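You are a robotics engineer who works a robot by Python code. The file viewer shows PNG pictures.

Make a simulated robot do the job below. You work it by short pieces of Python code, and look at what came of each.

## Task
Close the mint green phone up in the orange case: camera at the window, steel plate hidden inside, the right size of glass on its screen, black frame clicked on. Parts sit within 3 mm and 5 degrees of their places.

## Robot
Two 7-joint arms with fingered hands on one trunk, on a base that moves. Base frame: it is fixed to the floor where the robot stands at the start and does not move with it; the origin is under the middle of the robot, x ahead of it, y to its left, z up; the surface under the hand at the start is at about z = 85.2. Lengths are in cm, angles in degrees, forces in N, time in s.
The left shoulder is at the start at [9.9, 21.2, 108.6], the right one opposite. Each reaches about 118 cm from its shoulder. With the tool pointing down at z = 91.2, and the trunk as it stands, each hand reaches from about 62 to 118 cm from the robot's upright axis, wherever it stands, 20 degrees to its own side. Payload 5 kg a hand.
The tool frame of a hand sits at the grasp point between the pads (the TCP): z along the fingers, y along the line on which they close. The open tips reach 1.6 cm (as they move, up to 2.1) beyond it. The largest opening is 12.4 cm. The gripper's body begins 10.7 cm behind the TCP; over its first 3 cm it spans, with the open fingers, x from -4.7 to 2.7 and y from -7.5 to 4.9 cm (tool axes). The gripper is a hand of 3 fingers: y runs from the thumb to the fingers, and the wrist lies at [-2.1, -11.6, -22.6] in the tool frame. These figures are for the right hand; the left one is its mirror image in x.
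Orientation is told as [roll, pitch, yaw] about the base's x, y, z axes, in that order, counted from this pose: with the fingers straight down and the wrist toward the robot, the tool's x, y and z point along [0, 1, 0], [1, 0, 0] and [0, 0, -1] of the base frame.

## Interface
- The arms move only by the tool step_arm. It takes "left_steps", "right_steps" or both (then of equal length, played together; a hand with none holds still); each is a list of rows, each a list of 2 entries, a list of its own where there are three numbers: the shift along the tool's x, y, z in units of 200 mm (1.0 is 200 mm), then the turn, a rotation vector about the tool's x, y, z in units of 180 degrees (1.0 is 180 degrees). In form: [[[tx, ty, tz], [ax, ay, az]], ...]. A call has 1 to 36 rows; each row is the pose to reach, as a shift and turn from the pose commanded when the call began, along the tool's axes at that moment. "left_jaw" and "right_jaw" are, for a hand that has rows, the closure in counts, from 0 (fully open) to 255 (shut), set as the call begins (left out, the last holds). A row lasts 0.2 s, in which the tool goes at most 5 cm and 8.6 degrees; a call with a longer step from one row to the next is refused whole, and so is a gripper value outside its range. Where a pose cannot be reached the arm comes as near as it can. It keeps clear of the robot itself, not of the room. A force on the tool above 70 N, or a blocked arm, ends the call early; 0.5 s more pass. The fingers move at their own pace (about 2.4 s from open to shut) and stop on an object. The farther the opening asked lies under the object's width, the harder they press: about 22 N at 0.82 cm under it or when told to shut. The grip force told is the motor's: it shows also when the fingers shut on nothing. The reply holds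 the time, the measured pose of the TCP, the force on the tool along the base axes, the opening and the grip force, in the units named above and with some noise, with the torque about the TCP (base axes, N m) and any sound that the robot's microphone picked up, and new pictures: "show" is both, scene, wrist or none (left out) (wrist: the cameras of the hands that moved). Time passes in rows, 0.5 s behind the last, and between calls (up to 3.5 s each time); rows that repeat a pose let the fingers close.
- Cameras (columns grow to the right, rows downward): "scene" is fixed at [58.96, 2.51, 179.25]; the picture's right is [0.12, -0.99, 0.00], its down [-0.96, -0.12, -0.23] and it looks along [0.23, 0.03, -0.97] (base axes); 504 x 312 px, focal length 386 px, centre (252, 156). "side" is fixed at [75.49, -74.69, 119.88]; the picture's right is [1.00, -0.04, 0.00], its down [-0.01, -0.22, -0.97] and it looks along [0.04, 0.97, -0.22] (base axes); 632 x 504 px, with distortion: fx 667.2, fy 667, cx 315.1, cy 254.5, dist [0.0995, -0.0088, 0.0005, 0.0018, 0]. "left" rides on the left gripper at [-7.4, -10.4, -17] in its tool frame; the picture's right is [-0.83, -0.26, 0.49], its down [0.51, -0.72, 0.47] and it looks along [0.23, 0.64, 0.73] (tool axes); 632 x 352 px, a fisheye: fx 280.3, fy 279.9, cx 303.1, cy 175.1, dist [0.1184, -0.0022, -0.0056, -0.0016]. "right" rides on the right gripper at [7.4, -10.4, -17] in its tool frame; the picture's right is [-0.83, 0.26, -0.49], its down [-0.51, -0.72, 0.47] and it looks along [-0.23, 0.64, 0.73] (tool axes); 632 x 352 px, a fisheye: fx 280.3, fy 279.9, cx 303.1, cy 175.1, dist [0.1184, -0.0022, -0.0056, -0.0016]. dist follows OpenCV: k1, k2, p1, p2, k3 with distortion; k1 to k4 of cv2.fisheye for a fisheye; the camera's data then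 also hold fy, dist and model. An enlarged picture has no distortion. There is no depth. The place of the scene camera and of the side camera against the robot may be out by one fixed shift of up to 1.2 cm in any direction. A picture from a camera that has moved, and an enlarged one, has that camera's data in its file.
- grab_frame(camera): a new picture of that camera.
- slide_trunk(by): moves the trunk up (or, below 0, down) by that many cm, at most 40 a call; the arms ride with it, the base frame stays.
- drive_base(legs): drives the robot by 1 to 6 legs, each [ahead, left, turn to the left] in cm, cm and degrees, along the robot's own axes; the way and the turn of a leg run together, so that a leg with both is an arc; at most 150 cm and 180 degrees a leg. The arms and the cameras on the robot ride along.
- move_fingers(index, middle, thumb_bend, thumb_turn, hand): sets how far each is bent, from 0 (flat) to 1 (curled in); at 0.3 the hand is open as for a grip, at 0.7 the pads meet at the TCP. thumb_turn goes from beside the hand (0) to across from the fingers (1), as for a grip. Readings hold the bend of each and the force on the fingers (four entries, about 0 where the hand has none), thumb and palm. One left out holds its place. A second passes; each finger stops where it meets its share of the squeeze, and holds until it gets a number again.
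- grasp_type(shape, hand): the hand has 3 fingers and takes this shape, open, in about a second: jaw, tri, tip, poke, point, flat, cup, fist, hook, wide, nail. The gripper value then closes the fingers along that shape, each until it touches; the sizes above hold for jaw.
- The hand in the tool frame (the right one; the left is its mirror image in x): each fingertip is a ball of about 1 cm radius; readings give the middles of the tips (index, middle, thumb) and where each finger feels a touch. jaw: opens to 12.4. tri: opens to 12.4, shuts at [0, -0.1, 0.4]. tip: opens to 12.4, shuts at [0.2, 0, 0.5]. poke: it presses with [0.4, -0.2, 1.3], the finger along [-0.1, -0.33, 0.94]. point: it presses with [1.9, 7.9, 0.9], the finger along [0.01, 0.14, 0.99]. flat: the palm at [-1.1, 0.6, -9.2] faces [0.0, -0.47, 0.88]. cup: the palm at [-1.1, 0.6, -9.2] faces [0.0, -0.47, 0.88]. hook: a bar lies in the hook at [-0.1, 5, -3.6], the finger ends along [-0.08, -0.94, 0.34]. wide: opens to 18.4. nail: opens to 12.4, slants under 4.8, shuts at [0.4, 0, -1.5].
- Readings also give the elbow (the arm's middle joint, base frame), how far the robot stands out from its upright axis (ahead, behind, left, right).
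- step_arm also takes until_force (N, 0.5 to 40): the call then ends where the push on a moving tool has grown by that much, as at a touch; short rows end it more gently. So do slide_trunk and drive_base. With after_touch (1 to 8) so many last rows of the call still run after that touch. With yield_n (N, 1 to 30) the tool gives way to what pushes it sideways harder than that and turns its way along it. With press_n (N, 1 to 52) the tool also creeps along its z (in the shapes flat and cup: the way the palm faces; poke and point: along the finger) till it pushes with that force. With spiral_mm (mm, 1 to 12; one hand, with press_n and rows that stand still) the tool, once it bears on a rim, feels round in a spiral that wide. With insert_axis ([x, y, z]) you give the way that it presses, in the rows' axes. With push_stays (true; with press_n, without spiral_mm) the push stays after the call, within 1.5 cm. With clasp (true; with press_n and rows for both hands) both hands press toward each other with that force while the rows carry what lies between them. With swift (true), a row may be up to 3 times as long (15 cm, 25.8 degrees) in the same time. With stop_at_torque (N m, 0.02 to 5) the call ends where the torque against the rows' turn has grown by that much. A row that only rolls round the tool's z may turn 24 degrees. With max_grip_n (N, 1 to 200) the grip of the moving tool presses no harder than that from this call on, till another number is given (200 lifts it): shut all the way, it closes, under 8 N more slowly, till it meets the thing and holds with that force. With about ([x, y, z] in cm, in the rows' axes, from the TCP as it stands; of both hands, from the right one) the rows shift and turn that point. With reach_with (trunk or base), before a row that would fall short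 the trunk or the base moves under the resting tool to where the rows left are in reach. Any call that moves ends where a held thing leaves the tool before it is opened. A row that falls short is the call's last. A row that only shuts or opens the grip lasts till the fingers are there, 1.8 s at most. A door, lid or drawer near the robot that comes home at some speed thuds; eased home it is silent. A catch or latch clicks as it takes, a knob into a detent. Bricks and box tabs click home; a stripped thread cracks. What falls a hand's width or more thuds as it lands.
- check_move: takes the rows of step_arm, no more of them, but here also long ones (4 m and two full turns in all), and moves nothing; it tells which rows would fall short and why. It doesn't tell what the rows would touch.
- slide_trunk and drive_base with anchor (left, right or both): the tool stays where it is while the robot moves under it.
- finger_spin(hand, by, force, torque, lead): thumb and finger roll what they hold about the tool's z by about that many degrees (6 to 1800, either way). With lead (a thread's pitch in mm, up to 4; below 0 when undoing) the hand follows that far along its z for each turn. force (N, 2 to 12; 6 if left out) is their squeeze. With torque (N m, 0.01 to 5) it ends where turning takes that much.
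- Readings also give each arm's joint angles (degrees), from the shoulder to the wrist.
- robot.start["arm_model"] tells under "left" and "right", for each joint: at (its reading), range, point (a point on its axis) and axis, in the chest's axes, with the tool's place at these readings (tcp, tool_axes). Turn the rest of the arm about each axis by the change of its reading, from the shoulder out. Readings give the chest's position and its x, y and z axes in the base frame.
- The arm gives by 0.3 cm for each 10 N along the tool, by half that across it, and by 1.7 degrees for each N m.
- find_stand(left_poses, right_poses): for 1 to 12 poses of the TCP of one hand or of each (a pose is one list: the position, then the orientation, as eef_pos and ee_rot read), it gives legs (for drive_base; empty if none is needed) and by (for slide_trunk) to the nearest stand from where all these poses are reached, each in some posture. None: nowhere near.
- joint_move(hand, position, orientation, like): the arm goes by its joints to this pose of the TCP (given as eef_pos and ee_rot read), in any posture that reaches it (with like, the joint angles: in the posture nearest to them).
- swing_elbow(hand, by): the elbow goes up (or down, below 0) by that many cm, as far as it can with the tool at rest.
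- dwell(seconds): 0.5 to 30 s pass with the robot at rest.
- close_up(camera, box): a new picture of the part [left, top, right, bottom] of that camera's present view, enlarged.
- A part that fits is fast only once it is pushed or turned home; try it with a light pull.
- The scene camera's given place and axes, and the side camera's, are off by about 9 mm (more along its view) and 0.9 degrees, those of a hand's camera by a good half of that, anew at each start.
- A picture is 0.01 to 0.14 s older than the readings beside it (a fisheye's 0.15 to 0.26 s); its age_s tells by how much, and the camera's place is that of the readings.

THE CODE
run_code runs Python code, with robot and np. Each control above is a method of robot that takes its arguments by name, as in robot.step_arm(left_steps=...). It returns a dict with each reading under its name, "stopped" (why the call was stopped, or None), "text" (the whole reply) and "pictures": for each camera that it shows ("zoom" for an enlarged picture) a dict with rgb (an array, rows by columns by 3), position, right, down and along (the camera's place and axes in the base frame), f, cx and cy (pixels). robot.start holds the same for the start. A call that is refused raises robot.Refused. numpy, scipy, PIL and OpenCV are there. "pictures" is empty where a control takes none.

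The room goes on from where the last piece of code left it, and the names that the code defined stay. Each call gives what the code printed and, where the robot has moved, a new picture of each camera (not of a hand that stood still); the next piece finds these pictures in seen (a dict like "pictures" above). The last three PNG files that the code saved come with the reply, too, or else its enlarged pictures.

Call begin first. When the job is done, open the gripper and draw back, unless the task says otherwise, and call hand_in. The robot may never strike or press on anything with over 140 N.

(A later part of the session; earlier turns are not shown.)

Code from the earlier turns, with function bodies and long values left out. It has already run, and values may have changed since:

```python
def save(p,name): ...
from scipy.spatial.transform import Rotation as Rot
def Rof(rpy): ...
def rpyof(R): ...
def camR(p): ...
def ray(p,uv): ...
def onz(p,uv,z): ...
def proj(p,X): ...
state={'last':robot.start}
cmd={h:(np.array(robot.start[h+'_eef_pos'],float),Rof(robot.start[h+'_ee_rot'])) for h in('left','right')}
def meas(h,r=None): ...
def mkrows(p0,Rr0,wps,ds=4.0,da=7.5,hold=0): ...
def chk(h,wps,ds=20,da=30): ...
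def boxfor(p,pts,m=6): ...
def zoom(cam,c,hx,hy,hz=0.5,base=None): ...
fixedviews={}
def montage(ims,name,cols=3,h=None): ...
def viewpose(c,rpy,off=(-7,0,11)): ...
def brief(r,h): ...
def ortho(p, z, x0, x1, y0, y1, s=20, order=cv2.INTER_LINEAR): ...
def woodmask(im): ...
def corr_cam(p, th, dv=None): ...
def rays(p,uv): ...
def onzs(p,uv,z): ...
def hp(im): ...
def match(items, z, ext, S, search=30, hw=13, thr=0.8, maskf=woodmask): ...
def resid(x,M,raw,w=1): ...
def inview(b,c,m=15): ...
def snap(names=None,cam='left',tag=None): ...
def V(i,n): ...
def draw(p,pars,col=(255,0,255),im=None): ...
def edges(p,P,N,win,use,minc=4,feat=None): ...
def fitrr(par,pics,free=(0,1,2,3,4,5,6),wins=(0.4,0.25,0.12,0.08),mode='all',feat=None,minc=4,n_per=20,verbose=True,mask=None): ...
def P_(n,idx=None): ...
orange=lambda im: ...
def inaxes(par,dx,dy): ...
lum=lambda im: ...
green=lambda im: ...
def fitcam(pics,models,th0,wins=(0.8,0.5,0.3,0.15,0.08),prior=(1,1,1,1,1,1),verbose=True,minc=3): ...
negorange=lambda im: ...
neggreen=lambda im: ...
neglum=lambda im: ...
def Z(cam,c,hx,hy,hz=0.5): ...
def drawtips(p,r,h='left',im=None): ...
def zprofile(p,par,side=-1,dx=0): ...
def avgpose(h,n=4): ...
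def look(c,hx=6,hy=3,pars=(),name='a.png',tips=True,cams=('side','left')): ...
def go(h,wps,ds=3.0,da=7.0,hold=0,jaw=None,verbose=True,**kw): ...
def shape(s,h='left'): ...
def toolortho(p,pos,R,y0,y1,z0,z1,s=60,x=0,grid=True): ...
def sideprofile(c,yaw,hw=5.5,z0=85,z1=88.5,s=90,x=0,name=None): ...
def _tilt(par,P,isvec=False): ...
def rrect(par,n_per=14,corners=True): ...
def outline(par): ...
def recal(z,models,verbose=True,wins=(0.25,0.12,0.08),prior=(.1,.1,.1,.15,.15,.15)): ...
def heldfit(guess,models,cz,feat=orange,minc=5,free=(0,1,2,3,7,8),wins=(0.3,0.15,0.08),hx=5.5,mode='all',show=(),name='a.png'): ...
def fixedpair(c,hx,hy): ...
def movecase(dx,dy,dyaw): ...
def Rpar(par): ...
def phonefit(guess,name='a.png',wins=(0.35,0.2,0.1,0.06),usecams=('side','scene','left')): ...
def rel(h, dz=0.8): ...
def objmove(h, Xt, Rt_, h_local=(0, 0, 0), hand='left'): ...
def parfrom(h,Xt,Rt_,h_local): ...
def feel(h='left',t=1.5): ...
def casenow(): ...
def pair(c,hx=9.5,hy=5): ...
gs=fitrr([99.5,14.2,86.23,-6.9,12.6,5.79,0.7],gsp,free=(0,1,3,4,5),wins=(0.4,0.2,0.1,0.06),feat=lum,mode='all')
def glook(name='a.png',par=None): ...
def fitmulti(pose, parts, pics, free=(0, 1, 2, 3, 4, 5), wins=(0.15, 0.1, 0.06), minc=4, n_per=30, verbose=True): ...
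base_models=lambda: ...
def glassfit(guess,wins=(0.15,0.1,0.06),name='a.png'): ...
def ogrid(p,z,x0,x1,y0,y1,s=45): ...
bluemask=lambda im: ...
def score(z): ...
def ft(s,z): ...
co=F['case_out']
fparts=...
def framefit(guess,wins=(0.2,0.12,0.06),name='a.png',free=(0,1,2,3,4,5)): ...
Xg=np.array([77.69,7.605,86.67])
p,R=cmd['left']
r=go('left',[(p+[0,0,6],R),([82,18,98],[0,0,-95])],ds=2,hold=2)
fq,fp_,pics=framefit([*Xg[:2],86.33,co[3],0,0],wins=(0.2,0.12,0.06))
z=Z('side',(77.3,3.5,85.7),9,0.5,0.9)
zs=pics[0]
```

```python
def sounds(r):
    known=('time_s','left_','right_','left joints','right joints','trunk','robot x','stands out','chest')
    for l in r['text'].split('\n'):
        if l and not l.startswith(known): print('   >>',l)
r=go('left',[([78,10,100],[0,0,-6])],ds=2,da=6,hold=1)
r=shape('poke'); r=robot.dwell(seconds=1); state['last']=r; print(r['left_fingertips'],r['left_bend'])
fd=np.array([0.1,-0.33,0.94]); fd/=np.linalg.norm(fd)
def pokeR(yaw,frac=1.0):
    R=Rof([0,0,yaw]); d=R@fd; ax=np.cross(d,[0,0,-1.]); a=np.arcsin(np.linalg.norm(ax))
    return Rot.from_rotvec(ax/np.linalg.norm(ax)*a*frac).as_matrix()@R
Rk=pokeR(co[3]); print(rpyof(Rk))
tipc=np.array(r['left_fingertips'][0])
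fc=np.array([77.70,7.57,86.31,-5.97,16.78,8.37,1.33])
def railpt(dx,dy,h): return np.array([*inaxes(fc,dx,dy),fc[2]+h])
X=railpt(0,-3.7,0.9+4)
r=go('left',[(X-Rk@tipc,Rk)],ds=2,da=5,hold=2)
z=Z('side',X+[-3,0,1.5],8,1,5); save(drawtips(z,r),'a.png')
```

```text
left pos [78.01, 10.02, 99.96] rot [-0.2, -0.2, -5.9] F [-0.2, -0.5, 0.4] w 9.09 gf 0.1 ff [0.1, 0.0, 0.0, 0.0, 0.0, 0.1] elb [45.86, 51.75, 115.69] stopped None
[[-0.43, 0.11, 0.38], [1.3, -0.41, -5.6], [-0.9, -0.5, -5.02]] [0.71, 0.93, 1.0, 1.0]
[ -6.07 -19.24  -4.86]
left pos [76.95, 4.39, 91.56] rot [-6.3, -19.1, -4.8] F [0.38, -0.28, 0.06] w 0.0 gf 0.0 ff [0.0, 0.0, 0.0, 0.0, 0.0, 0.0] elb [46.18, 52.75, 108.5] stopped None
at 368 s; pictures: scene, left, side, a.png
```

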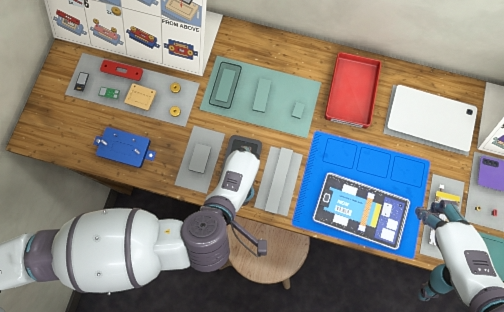

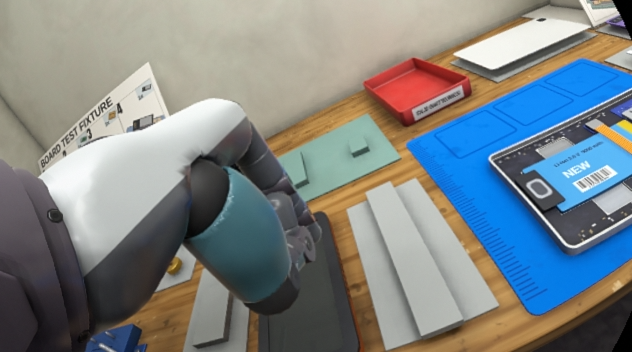

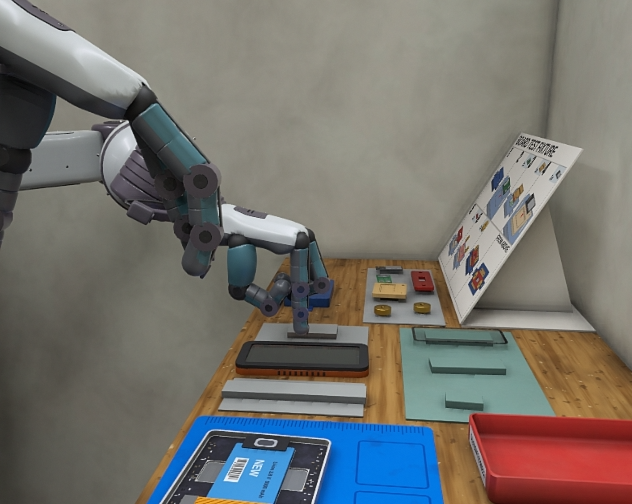

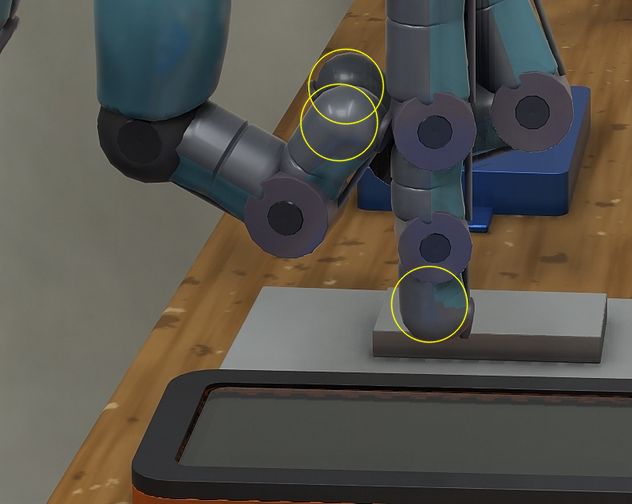

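```python
def press(dx,dy,Rk,fmax=15,step=0.15,hover=1.2,pic=None):
    X=railpt(dx,dy,0.9)
    r=go('left',[(X+[0,0,hover]-Rk@tipc,Rk)],ds=1.5,da=5,hold=1,verbose=False); sounds(r)
    r=go('left',[(X+[0,0,-0.3]-Rk@tipc,Rk)],ds=0.1,until_force=2.5,verbose=False); sounds(r)
    for i in range(12):
        r=go('left',[(cmd['left'][0]+[0,0,-step],Rk)],hold=3,verbose=False); sounds(r)
        f=r.get('left_mean force',r['left_force']); p,R=meas('left'); t=(r.get('left_touch') or [None])[0]
        tc=None if t is None else Rpar(fc).T@(p+R@np.array(t)-fc[:3])
        print('  F',f,'touch in frame axes',tc)
        if f[2]>fmax or r['stopped']: break
        if tc is not None and abs(tc[0])<7.25 and abs(tc[1])<3.2: print('  near the glass'); break
    z=Z('side',(77.7,6,86.5),9,2,1.2)
    r=go('left',[(X+[0,0,hover]-Rk@tipc,Rk)],ds=0.4,verbose=False); sounds(r)
    return z
z=press(0,-3.7,Rk,fmax=13); save(z,'a.png')
```

```text
>> heard: snap
   >> stopped in row 15 (left hand): the force on the tool changed by as much as was asked; the commanded pose now lies on the row's line, as far along as the tool got
  F [0.53, 0.28, 4.02] touch in frame axes [ 0.19 -3.6   0.1 ]
  F [0.32, 0.13, 6.07] touch in frame axes [ 0.54 -3.59  0.18]
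  F [0.14, 0.32, 8.87] touch in frame axes [ 0.72 -3.47  0.07]
  F [0.93, 0.92, 12.82] touch in frame axes [ 0.59 -3.44  0.02]
  F [0.87, 2.39, 13.69] touch in frame axes [ 0.49 -3.4  -0.  ]
at 379 s; pictures: scene, left, side, a.png
```

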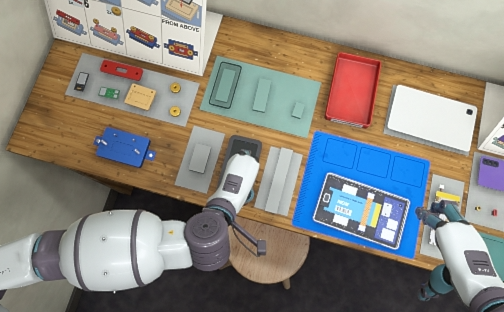

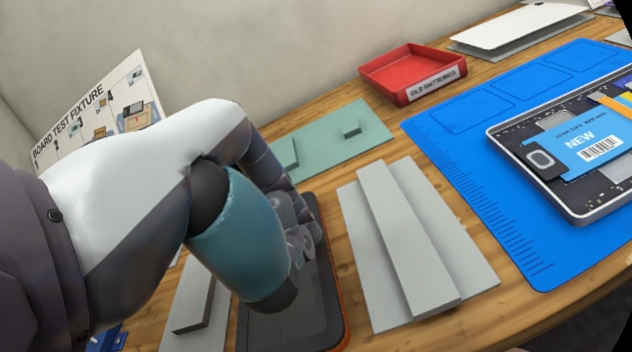

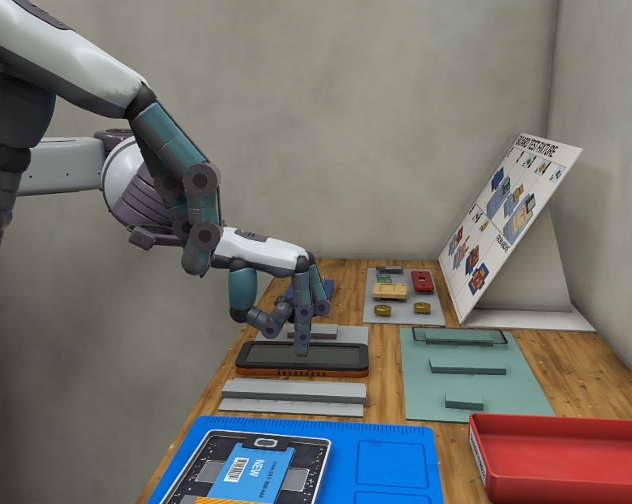

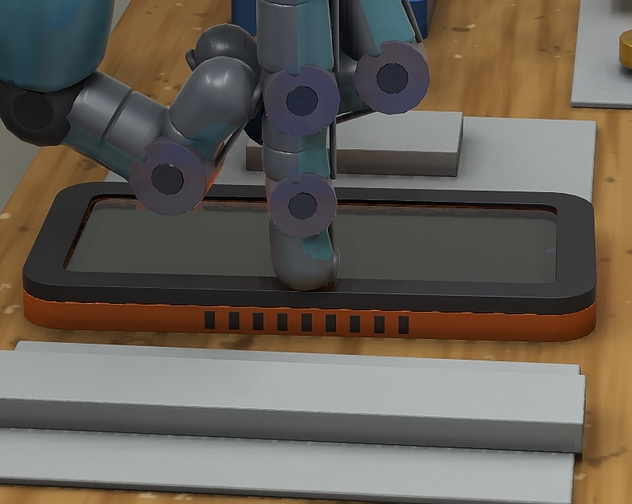

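```python
ims=[]
for dx,dy in((0,3.6),(7.5,0),(-7.9,0)):
    X=railpt(dx,dy,0.9+2.0)
    r=go('left',[(cmd['left'][0]+[0,0,0.8],Rk),(X-Rk@tipc,Rk)],ds=1.5,verbose=False); sounds(r)
    print('press',dx,dy); ims.append(press(dx,dy,Rk,fmax=7))
montage(ims,'a.png')
```

```text
press 0 3.6
   >> stopped in row 14 (left hand): the force on the tool changed by as much as was asked; the commanded pose now lies on the row's line, as far along as the tool got
  F [0.0, 0.07, 3.3] touch in frame axes [0.33 3.73 0.07]
  F [0.2, 0.55, 5.61] touch in frame axes [0.4  3.73 0.11]
  F [0.29, 0.54, 7.77] touch in frame axes [0.34 3.74 0.16]
press 7.5 0
   >> stopped in row 14 (left hand): the force on the tool changed by as much as was asked; the commanded pose now lies on the row's line, as far along as the tool got
  F [0.94, -0.31, 3.99] touch in frame axes [ 7.86  0.16 -0.03]
  F [0.76, -0.54, 5.13] touch in frame axes [7.83 0.12 0.05]
  F [0.99, 0.1, 6.87] touch in frame axes [ 7.91  0.11 -0.07]
  F [2.14, -0.12, 10.39] touch in frame axes [ 7.86  0.11 -0.01]
press -7.9 0
   >> stopped in row 15 (left hand): the force on the tool changed by as much as was asked; the commanded pose now lies on the row's line, as far along as the tool got
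  F [0.67, 0.17, 5.07] touch in frame axes [-7.45  0.5   0.05]
  F [0.7, 0.5, 7.55] touch in frame axes [-7.6   0.35  0.19]
at 411 s; pictures: scene, left, side, a.png
```

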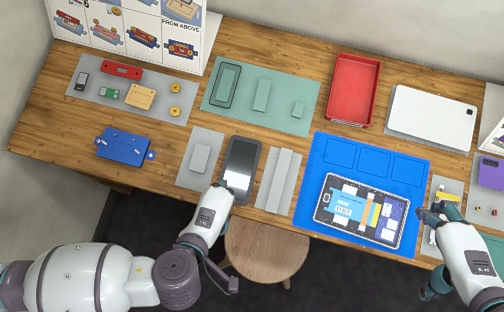

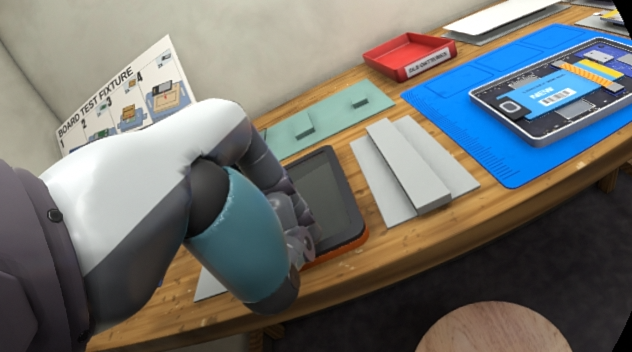

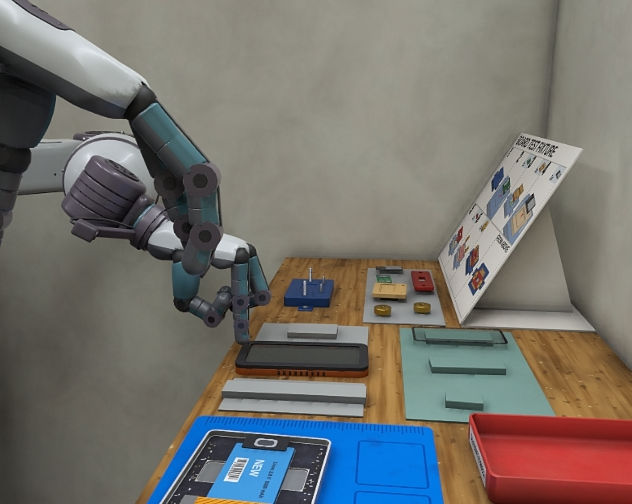

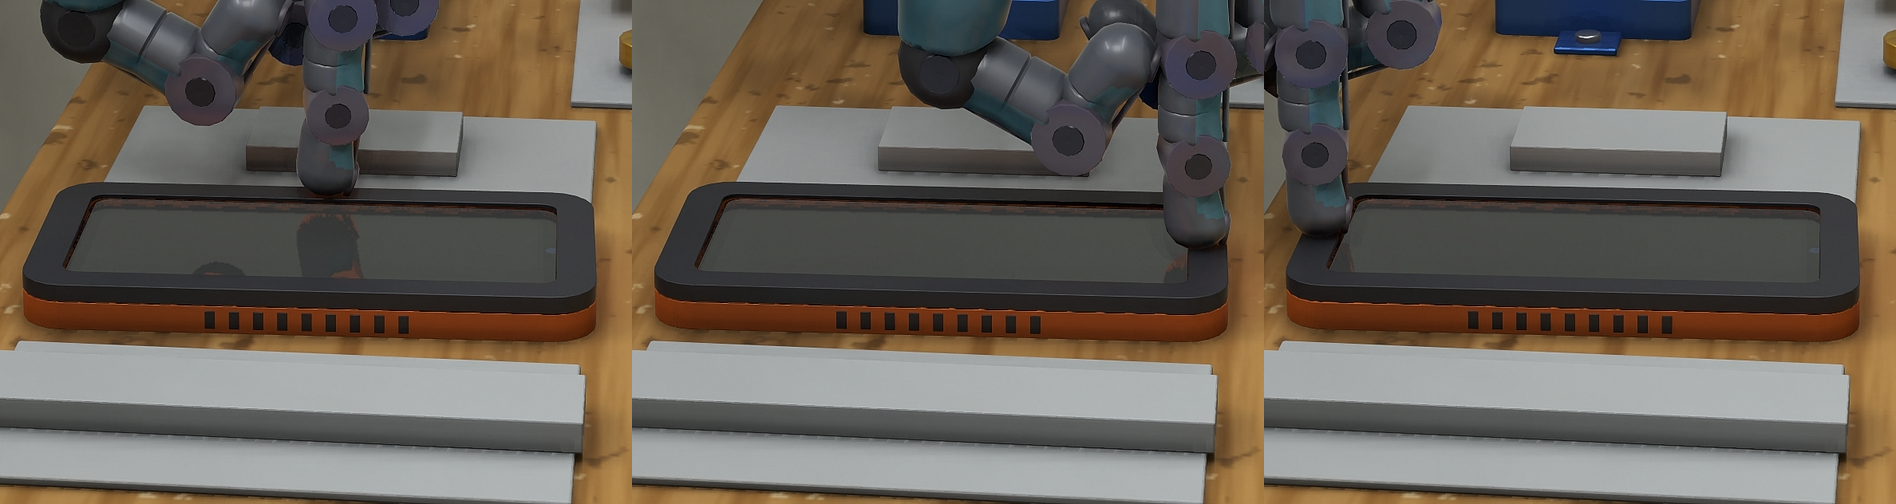

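```python
r=go('left',[(cmd['left'][0]+[0,0,5],Rk),([76,10,98],[0,0,-20])],ds=2,da=5,verbose=False); sounds(r)
r=shape('jaw'); sounds(r)
r=go('left',[([80,18,98],[0,0,-95])],ds=2,da=6,hold=2,jaw=68,verbose=False); sounds(r)
fq,fp_,pics=framefit([77.7,7.57,86.31,-5.97,0,0],wins=(0.2,0.12,0.06))
rp=[0,-1.0,fq[3]-90]; tx,ty=inaxes(fq,0.05,-0.06)
r=go('left',[([tx,ty,91],rp),([tx,ty,87.6],rp)],ds=1.2,hold=1,verbose=False); sounds(r)
r=go('left',[([tx,ty,86.5],rp)],ds=0.07,until_force=2.2); sounds(r); print(cmd['left'][0])
r=go('left',[cmd['left']],hold=9,jaw=105,max_grip_n=7); sounds(r); print(r['left_fingertips'])
feel()
z=Z('side',(77.7,6,86),9,2,1.2); save(z,'a.png')
```

```text
[77.67, 7.57, 86.32, -6.0, 0.12, -0.09] n 377 med mm 0.17
frame rel. to case [-0.03 -0.04  0.53] yaw -0.12
left pos [77.75, 7.46, 86.86] rot [0.0, -0.8, -95.8] F [0.4, 0.2, 1.5] w 9.08 gf 0.0 ff [0.0, 0.1, 0.1, 0.0, 0.5, 0.0] elb [49.09, 49.05, 103.78] stopped stopped in row 13 (left hand): the force on the tool changed by as much as was asked; the commanded pose now lies on the row's line, as far along as the tool got
   > left_touch: [-, -, [-0.57, -6.41, 1.5]]
   >> stopped in row 13 (left hand): the force on the tool changed by as much as was asked; the commanded pose now lies on the row's line, as far along as the tool got
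[77.71  7.51 86.86]
left pos [77.76, 7.43, 86.84] rot [0.0, -0.9, -95.8] F [-0.04, -0.06, 0.18] w 7.92 gf 6.8 ff [4.6, 2.6, 0.0, 0.1, 7.0, 0.0] elb [49.14, 49.45, 103.61] stopped None
   > left_touch: [[-0.85, 4.2, 0.46], [1.65, 4.05, 0.59], [0.02, -4.29, 0.36]]
[[-0.75, 4.82, 0.47], [1.62, 4.87, 0.51], [-0.02, -5.09, 0.45]]
F [0.1, -0.24, -0.03] M [-0.01, -0.01, 0.0] [77.76, 7.43, 86.84] [[-0.89, 4.13, 0.52], [1.64, 4.08, 0.47], [0.0, -4.32, 0.44]]
at 429 s; pictures: scene, left, side, a.png
```

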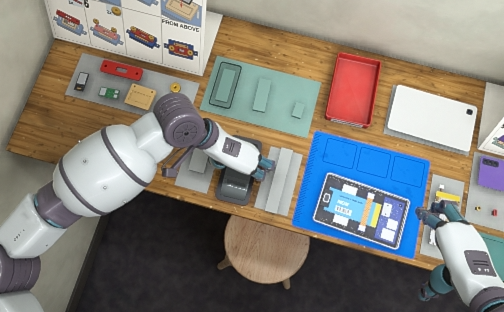

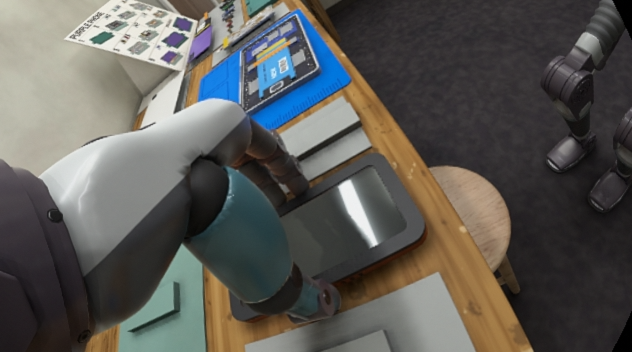

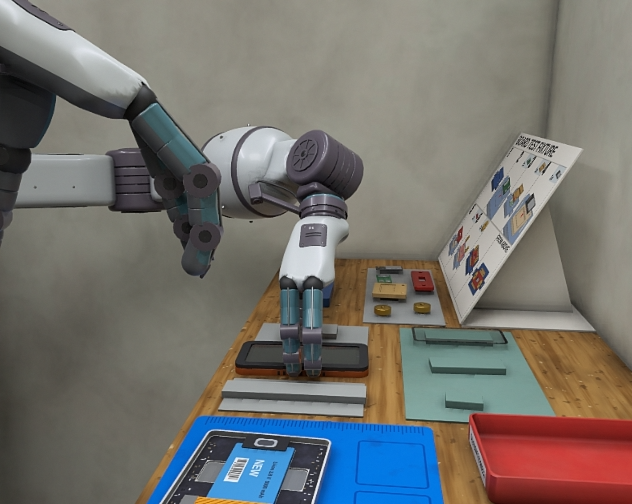

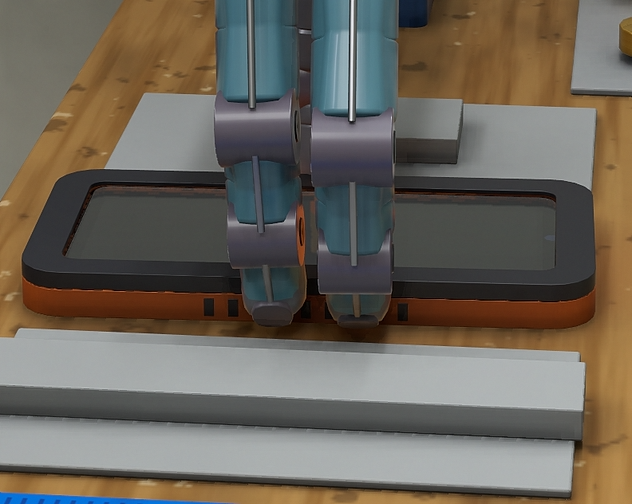

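```python
p,R=cmd['left']; ims=[z]
for dz in(0.12,0.24):
    r=go('left',[(p+[0,0,dz],R)],hold=3); sounds(r)
    ims.append(Z('side',(77.7,6,86),9,2,1.2))
    if r['stopped']: break
r=go('left',[(p,R)],hold=2); sounds(r)
montage([np.clip(i['rgb'][130:380].astype(float)**0.7*6,0,255).astype(np.uint8) for i in ims],'a.png',cols=1,h=1.5)
```

```text
left pos [77.76, 7.43, 86.88] rot [0.0, -0.9, -95.8] F [-0.09, -0.12, -1.5] w 7.92 gf 6.7 ff [4.5, 2.5, 0.0, 0.1, 6.8, 0.0] elb [49.14, 49.45, 103.61] stopped None
   > left_touch: [[-0.77, 4.14, 0.6], [1.63, 4.08, 0.72], [0.04, -4.34, 0.42]]
left pos [77.6, 7.49, 86.99] rot [0.0, -0.9, -95.8] F [0.39, -0.18, -2.93] w 7.83 gf 7.2 ff [4.3, 2.2, 0.0, 0.0, 6.7, 0.1] elb [48.95, 49.2, 103.57] stopped None
   > left_touch: [[-0.93, 4.04, 0.57], [1.63, 4.16, 0.6], [-0.13, -4.27, 0.49]]
left pos [77.72, 7.52, 86.89] rot [0.0, -0.9, -95.8] F [-0.17, 0.15, 0.02] w 7.82 gf 6.6 ff [4.6, 2.5, 0.1, 0.0, 7.0, 0.0] elb [48.82, 49.48, 103.66] stopped None
   > left_touch: [[-0.89, 4.09, 0.54], [1.52, 4.2, 0.46], [-0.14, -4.32, 0.37]]
at 431 s; pictures: scene, side, a.png
```

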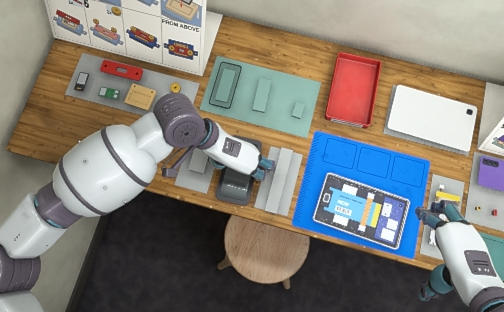

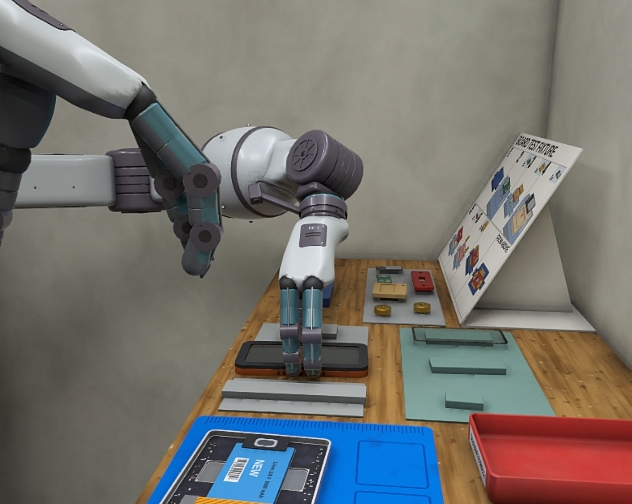

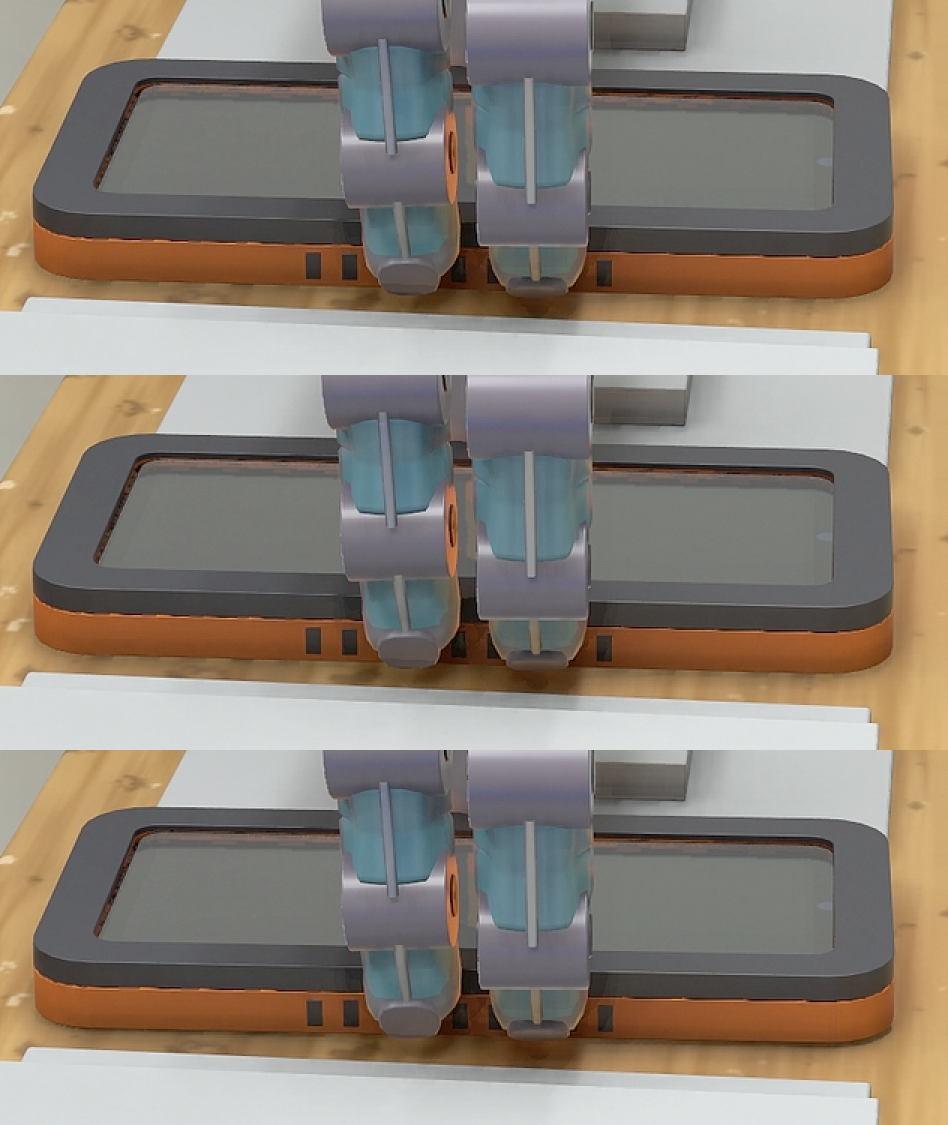

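```python
r=go('left',[(p+[0,0,0.02],R)],hold=5,jaw=68); sounds(r)
r=go('left',[(p+[0,0,2.5],R)],ds=0.4); sounds(r)
r=go('left',[(p+[0,0,9],R),([76,18,103],[0,0,-45])],ds=2,da=6,jaw=None); sounds(r)
r=go('left',[([72,16,101],[0,0,0])],ds=2,da=6,hold=4,jaw=0,max_grip_n=200); sounds(r)
zl=Z('left',(77.7,7.6,86),9,4.8)
r=go('left',[([70,34,112],[0,0,0])],ds=3,hold=3); sounds(r)
r=robot.dwell(seconds=2); state['last']=r; sounds(r)
zs=Z('side',(77.7,7.6,86.3),9,3,1.2); zc=Z('scene',(77.7,7.6,86.4),9.3,5,0.5)
fq,fp_=fitmulti(fq,fparts,[zs,zc],wins=(0.2,0.12,0.06))
gsn=fitrr(gs,pair((99.5,14.2,86.2),8,4),free=(0,1,3),wins=(0.3,0.1,0.06),feat=lum,mode='all'); print('small glass moved',gsn-gs)
montage([zs,zc,zl],'a.png')
a=fixedviews['scene','full']['rgb']; b=robot.grab_frame(camera='scene')['pictures']['scene']['rgb']
montage([a,b],'b.png',cols=2,h=1.6)
```

```text
left pos [77.68, 7.47, 86.91] rot [-0.1, -0.9, -95.7] F [-0.68, -1.86, 0.49] w 8.99 gf 0.2 ff [0.0, 0.1, 0.1, 0.0, 2.4, 0.0] elb [49.19, 49.21, 103.64] stopped None
   > left_touch: [-, -, [-0.5, -6.27, 1.52]]
left pos [77.6, 7.46, 89.28] rot [0.0, -0.9, -95.8] F [-0.1, 0.3, 0.2] w 9.21 gf 0.1 ff [0.0, 0.0, 0.0, 0.1, 0.1, 0.0] elb [49.24, 49.1, 104.47] stopped None
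left pos [75.86, 17.91, 102.94] rot [-0.3, -0.2, -44.8] F [-0.4, -0.6, 0.2] w 9.21 gf 0.2 ff [0.0, 0.1, 0.0, 0.0, 0.0, 0.0] elb [39.9, 58.43, 113.27] stopped None
left pos [71.91, 15.91, 100.89] rot [0.1, -0.1, 0.1] F [0.02, 0.17, 0.31] w 11.69 gf 0.0 ff [0.0, 0.1, 0.1, 0.0, 0.0, 0.1] elb [40.71, 57.01, 116.18] stopped None
left pos [69.82, 33.99, 112.08] rot [0.1, -0.1, 0.1] F [-0.04, 0.41, 0.11] w 11.69 gf 0.1 ff [0.0, 0.0, 0.0, 0.0, 0.0, 0.0] elb [29.63, 64.28, 115.73] stopped None
[77.62, 7.56, 86.33, -5.62, 0.11, -0.08] n 381 med mm 0.149
[99.48, 14.2, 86.23, -6.95, 12.59, 5.76, 0.7] n 148 med res mm 0.082
small glass moved [-0.    0.    0.    0.02  0.    0.    0.  ]
at 449 s; pictures: scene, left, side, a.png, b.png
```

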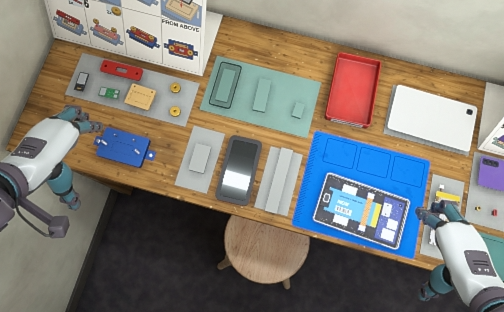

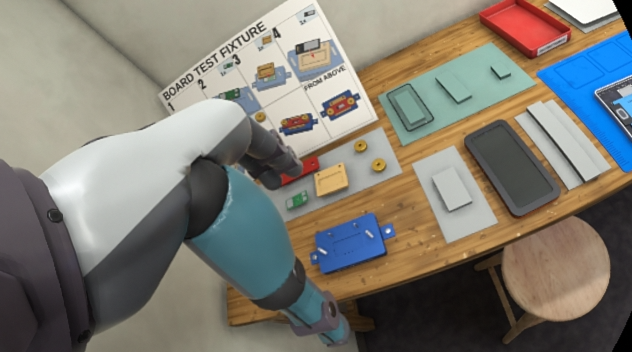

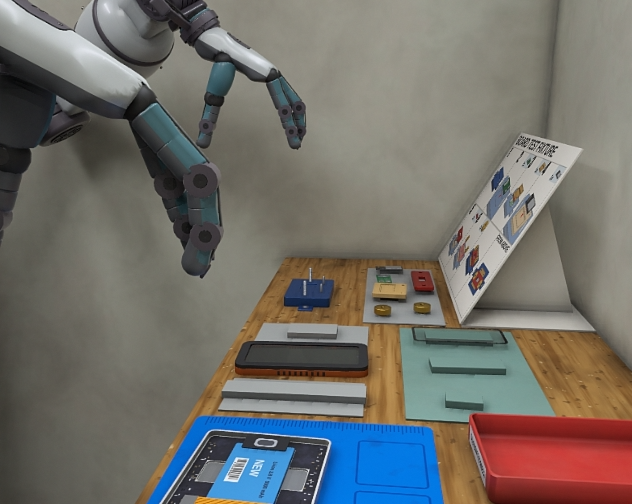

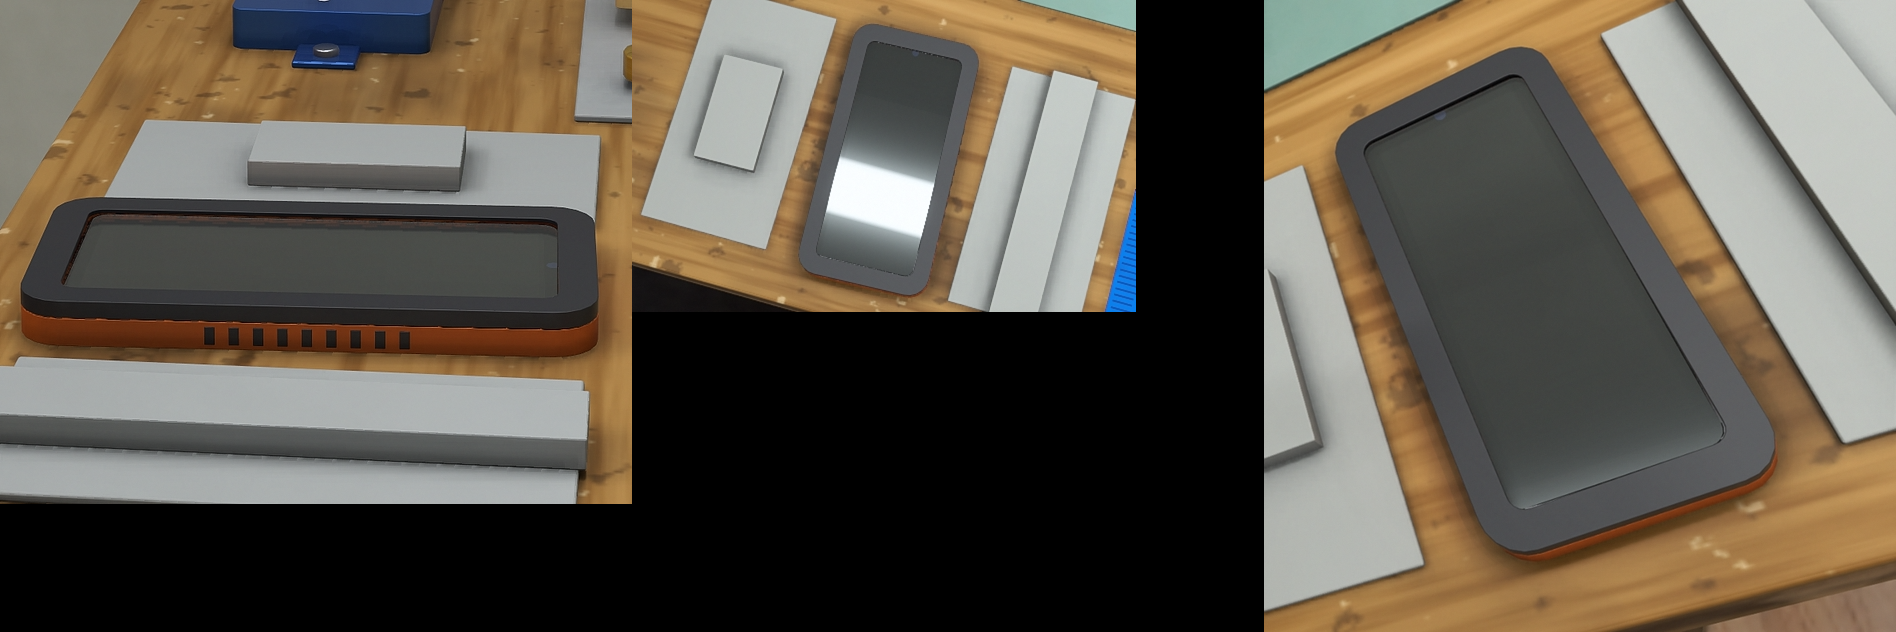

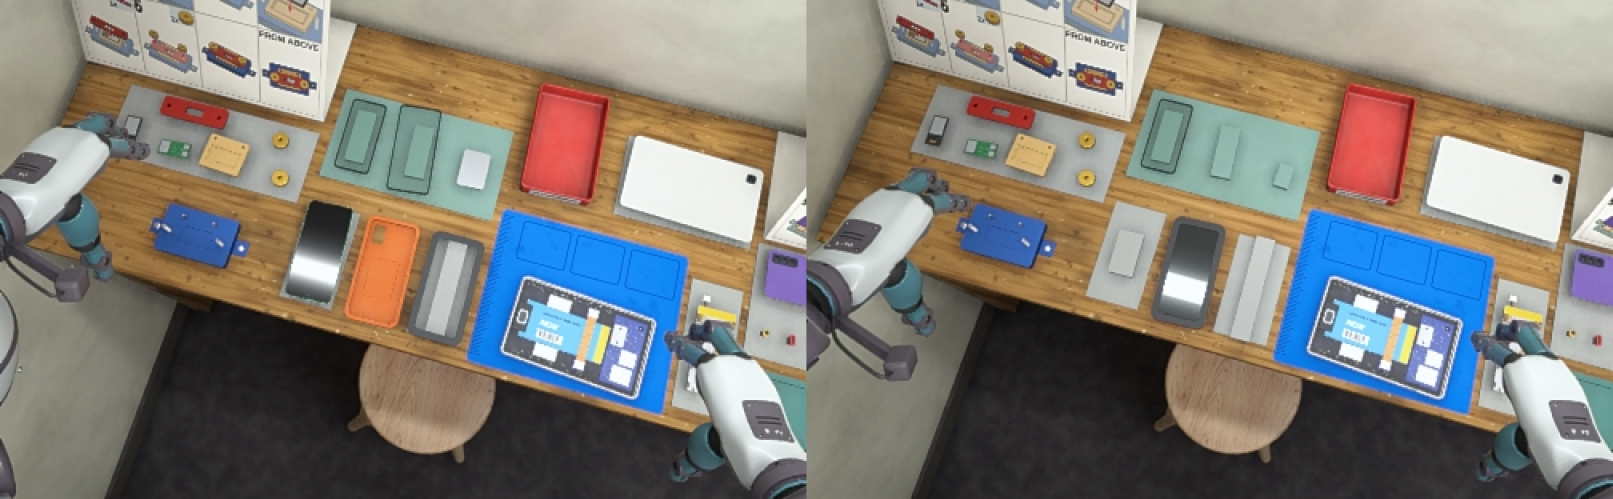

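Request:
hand_in()

```text
Handed in.
```

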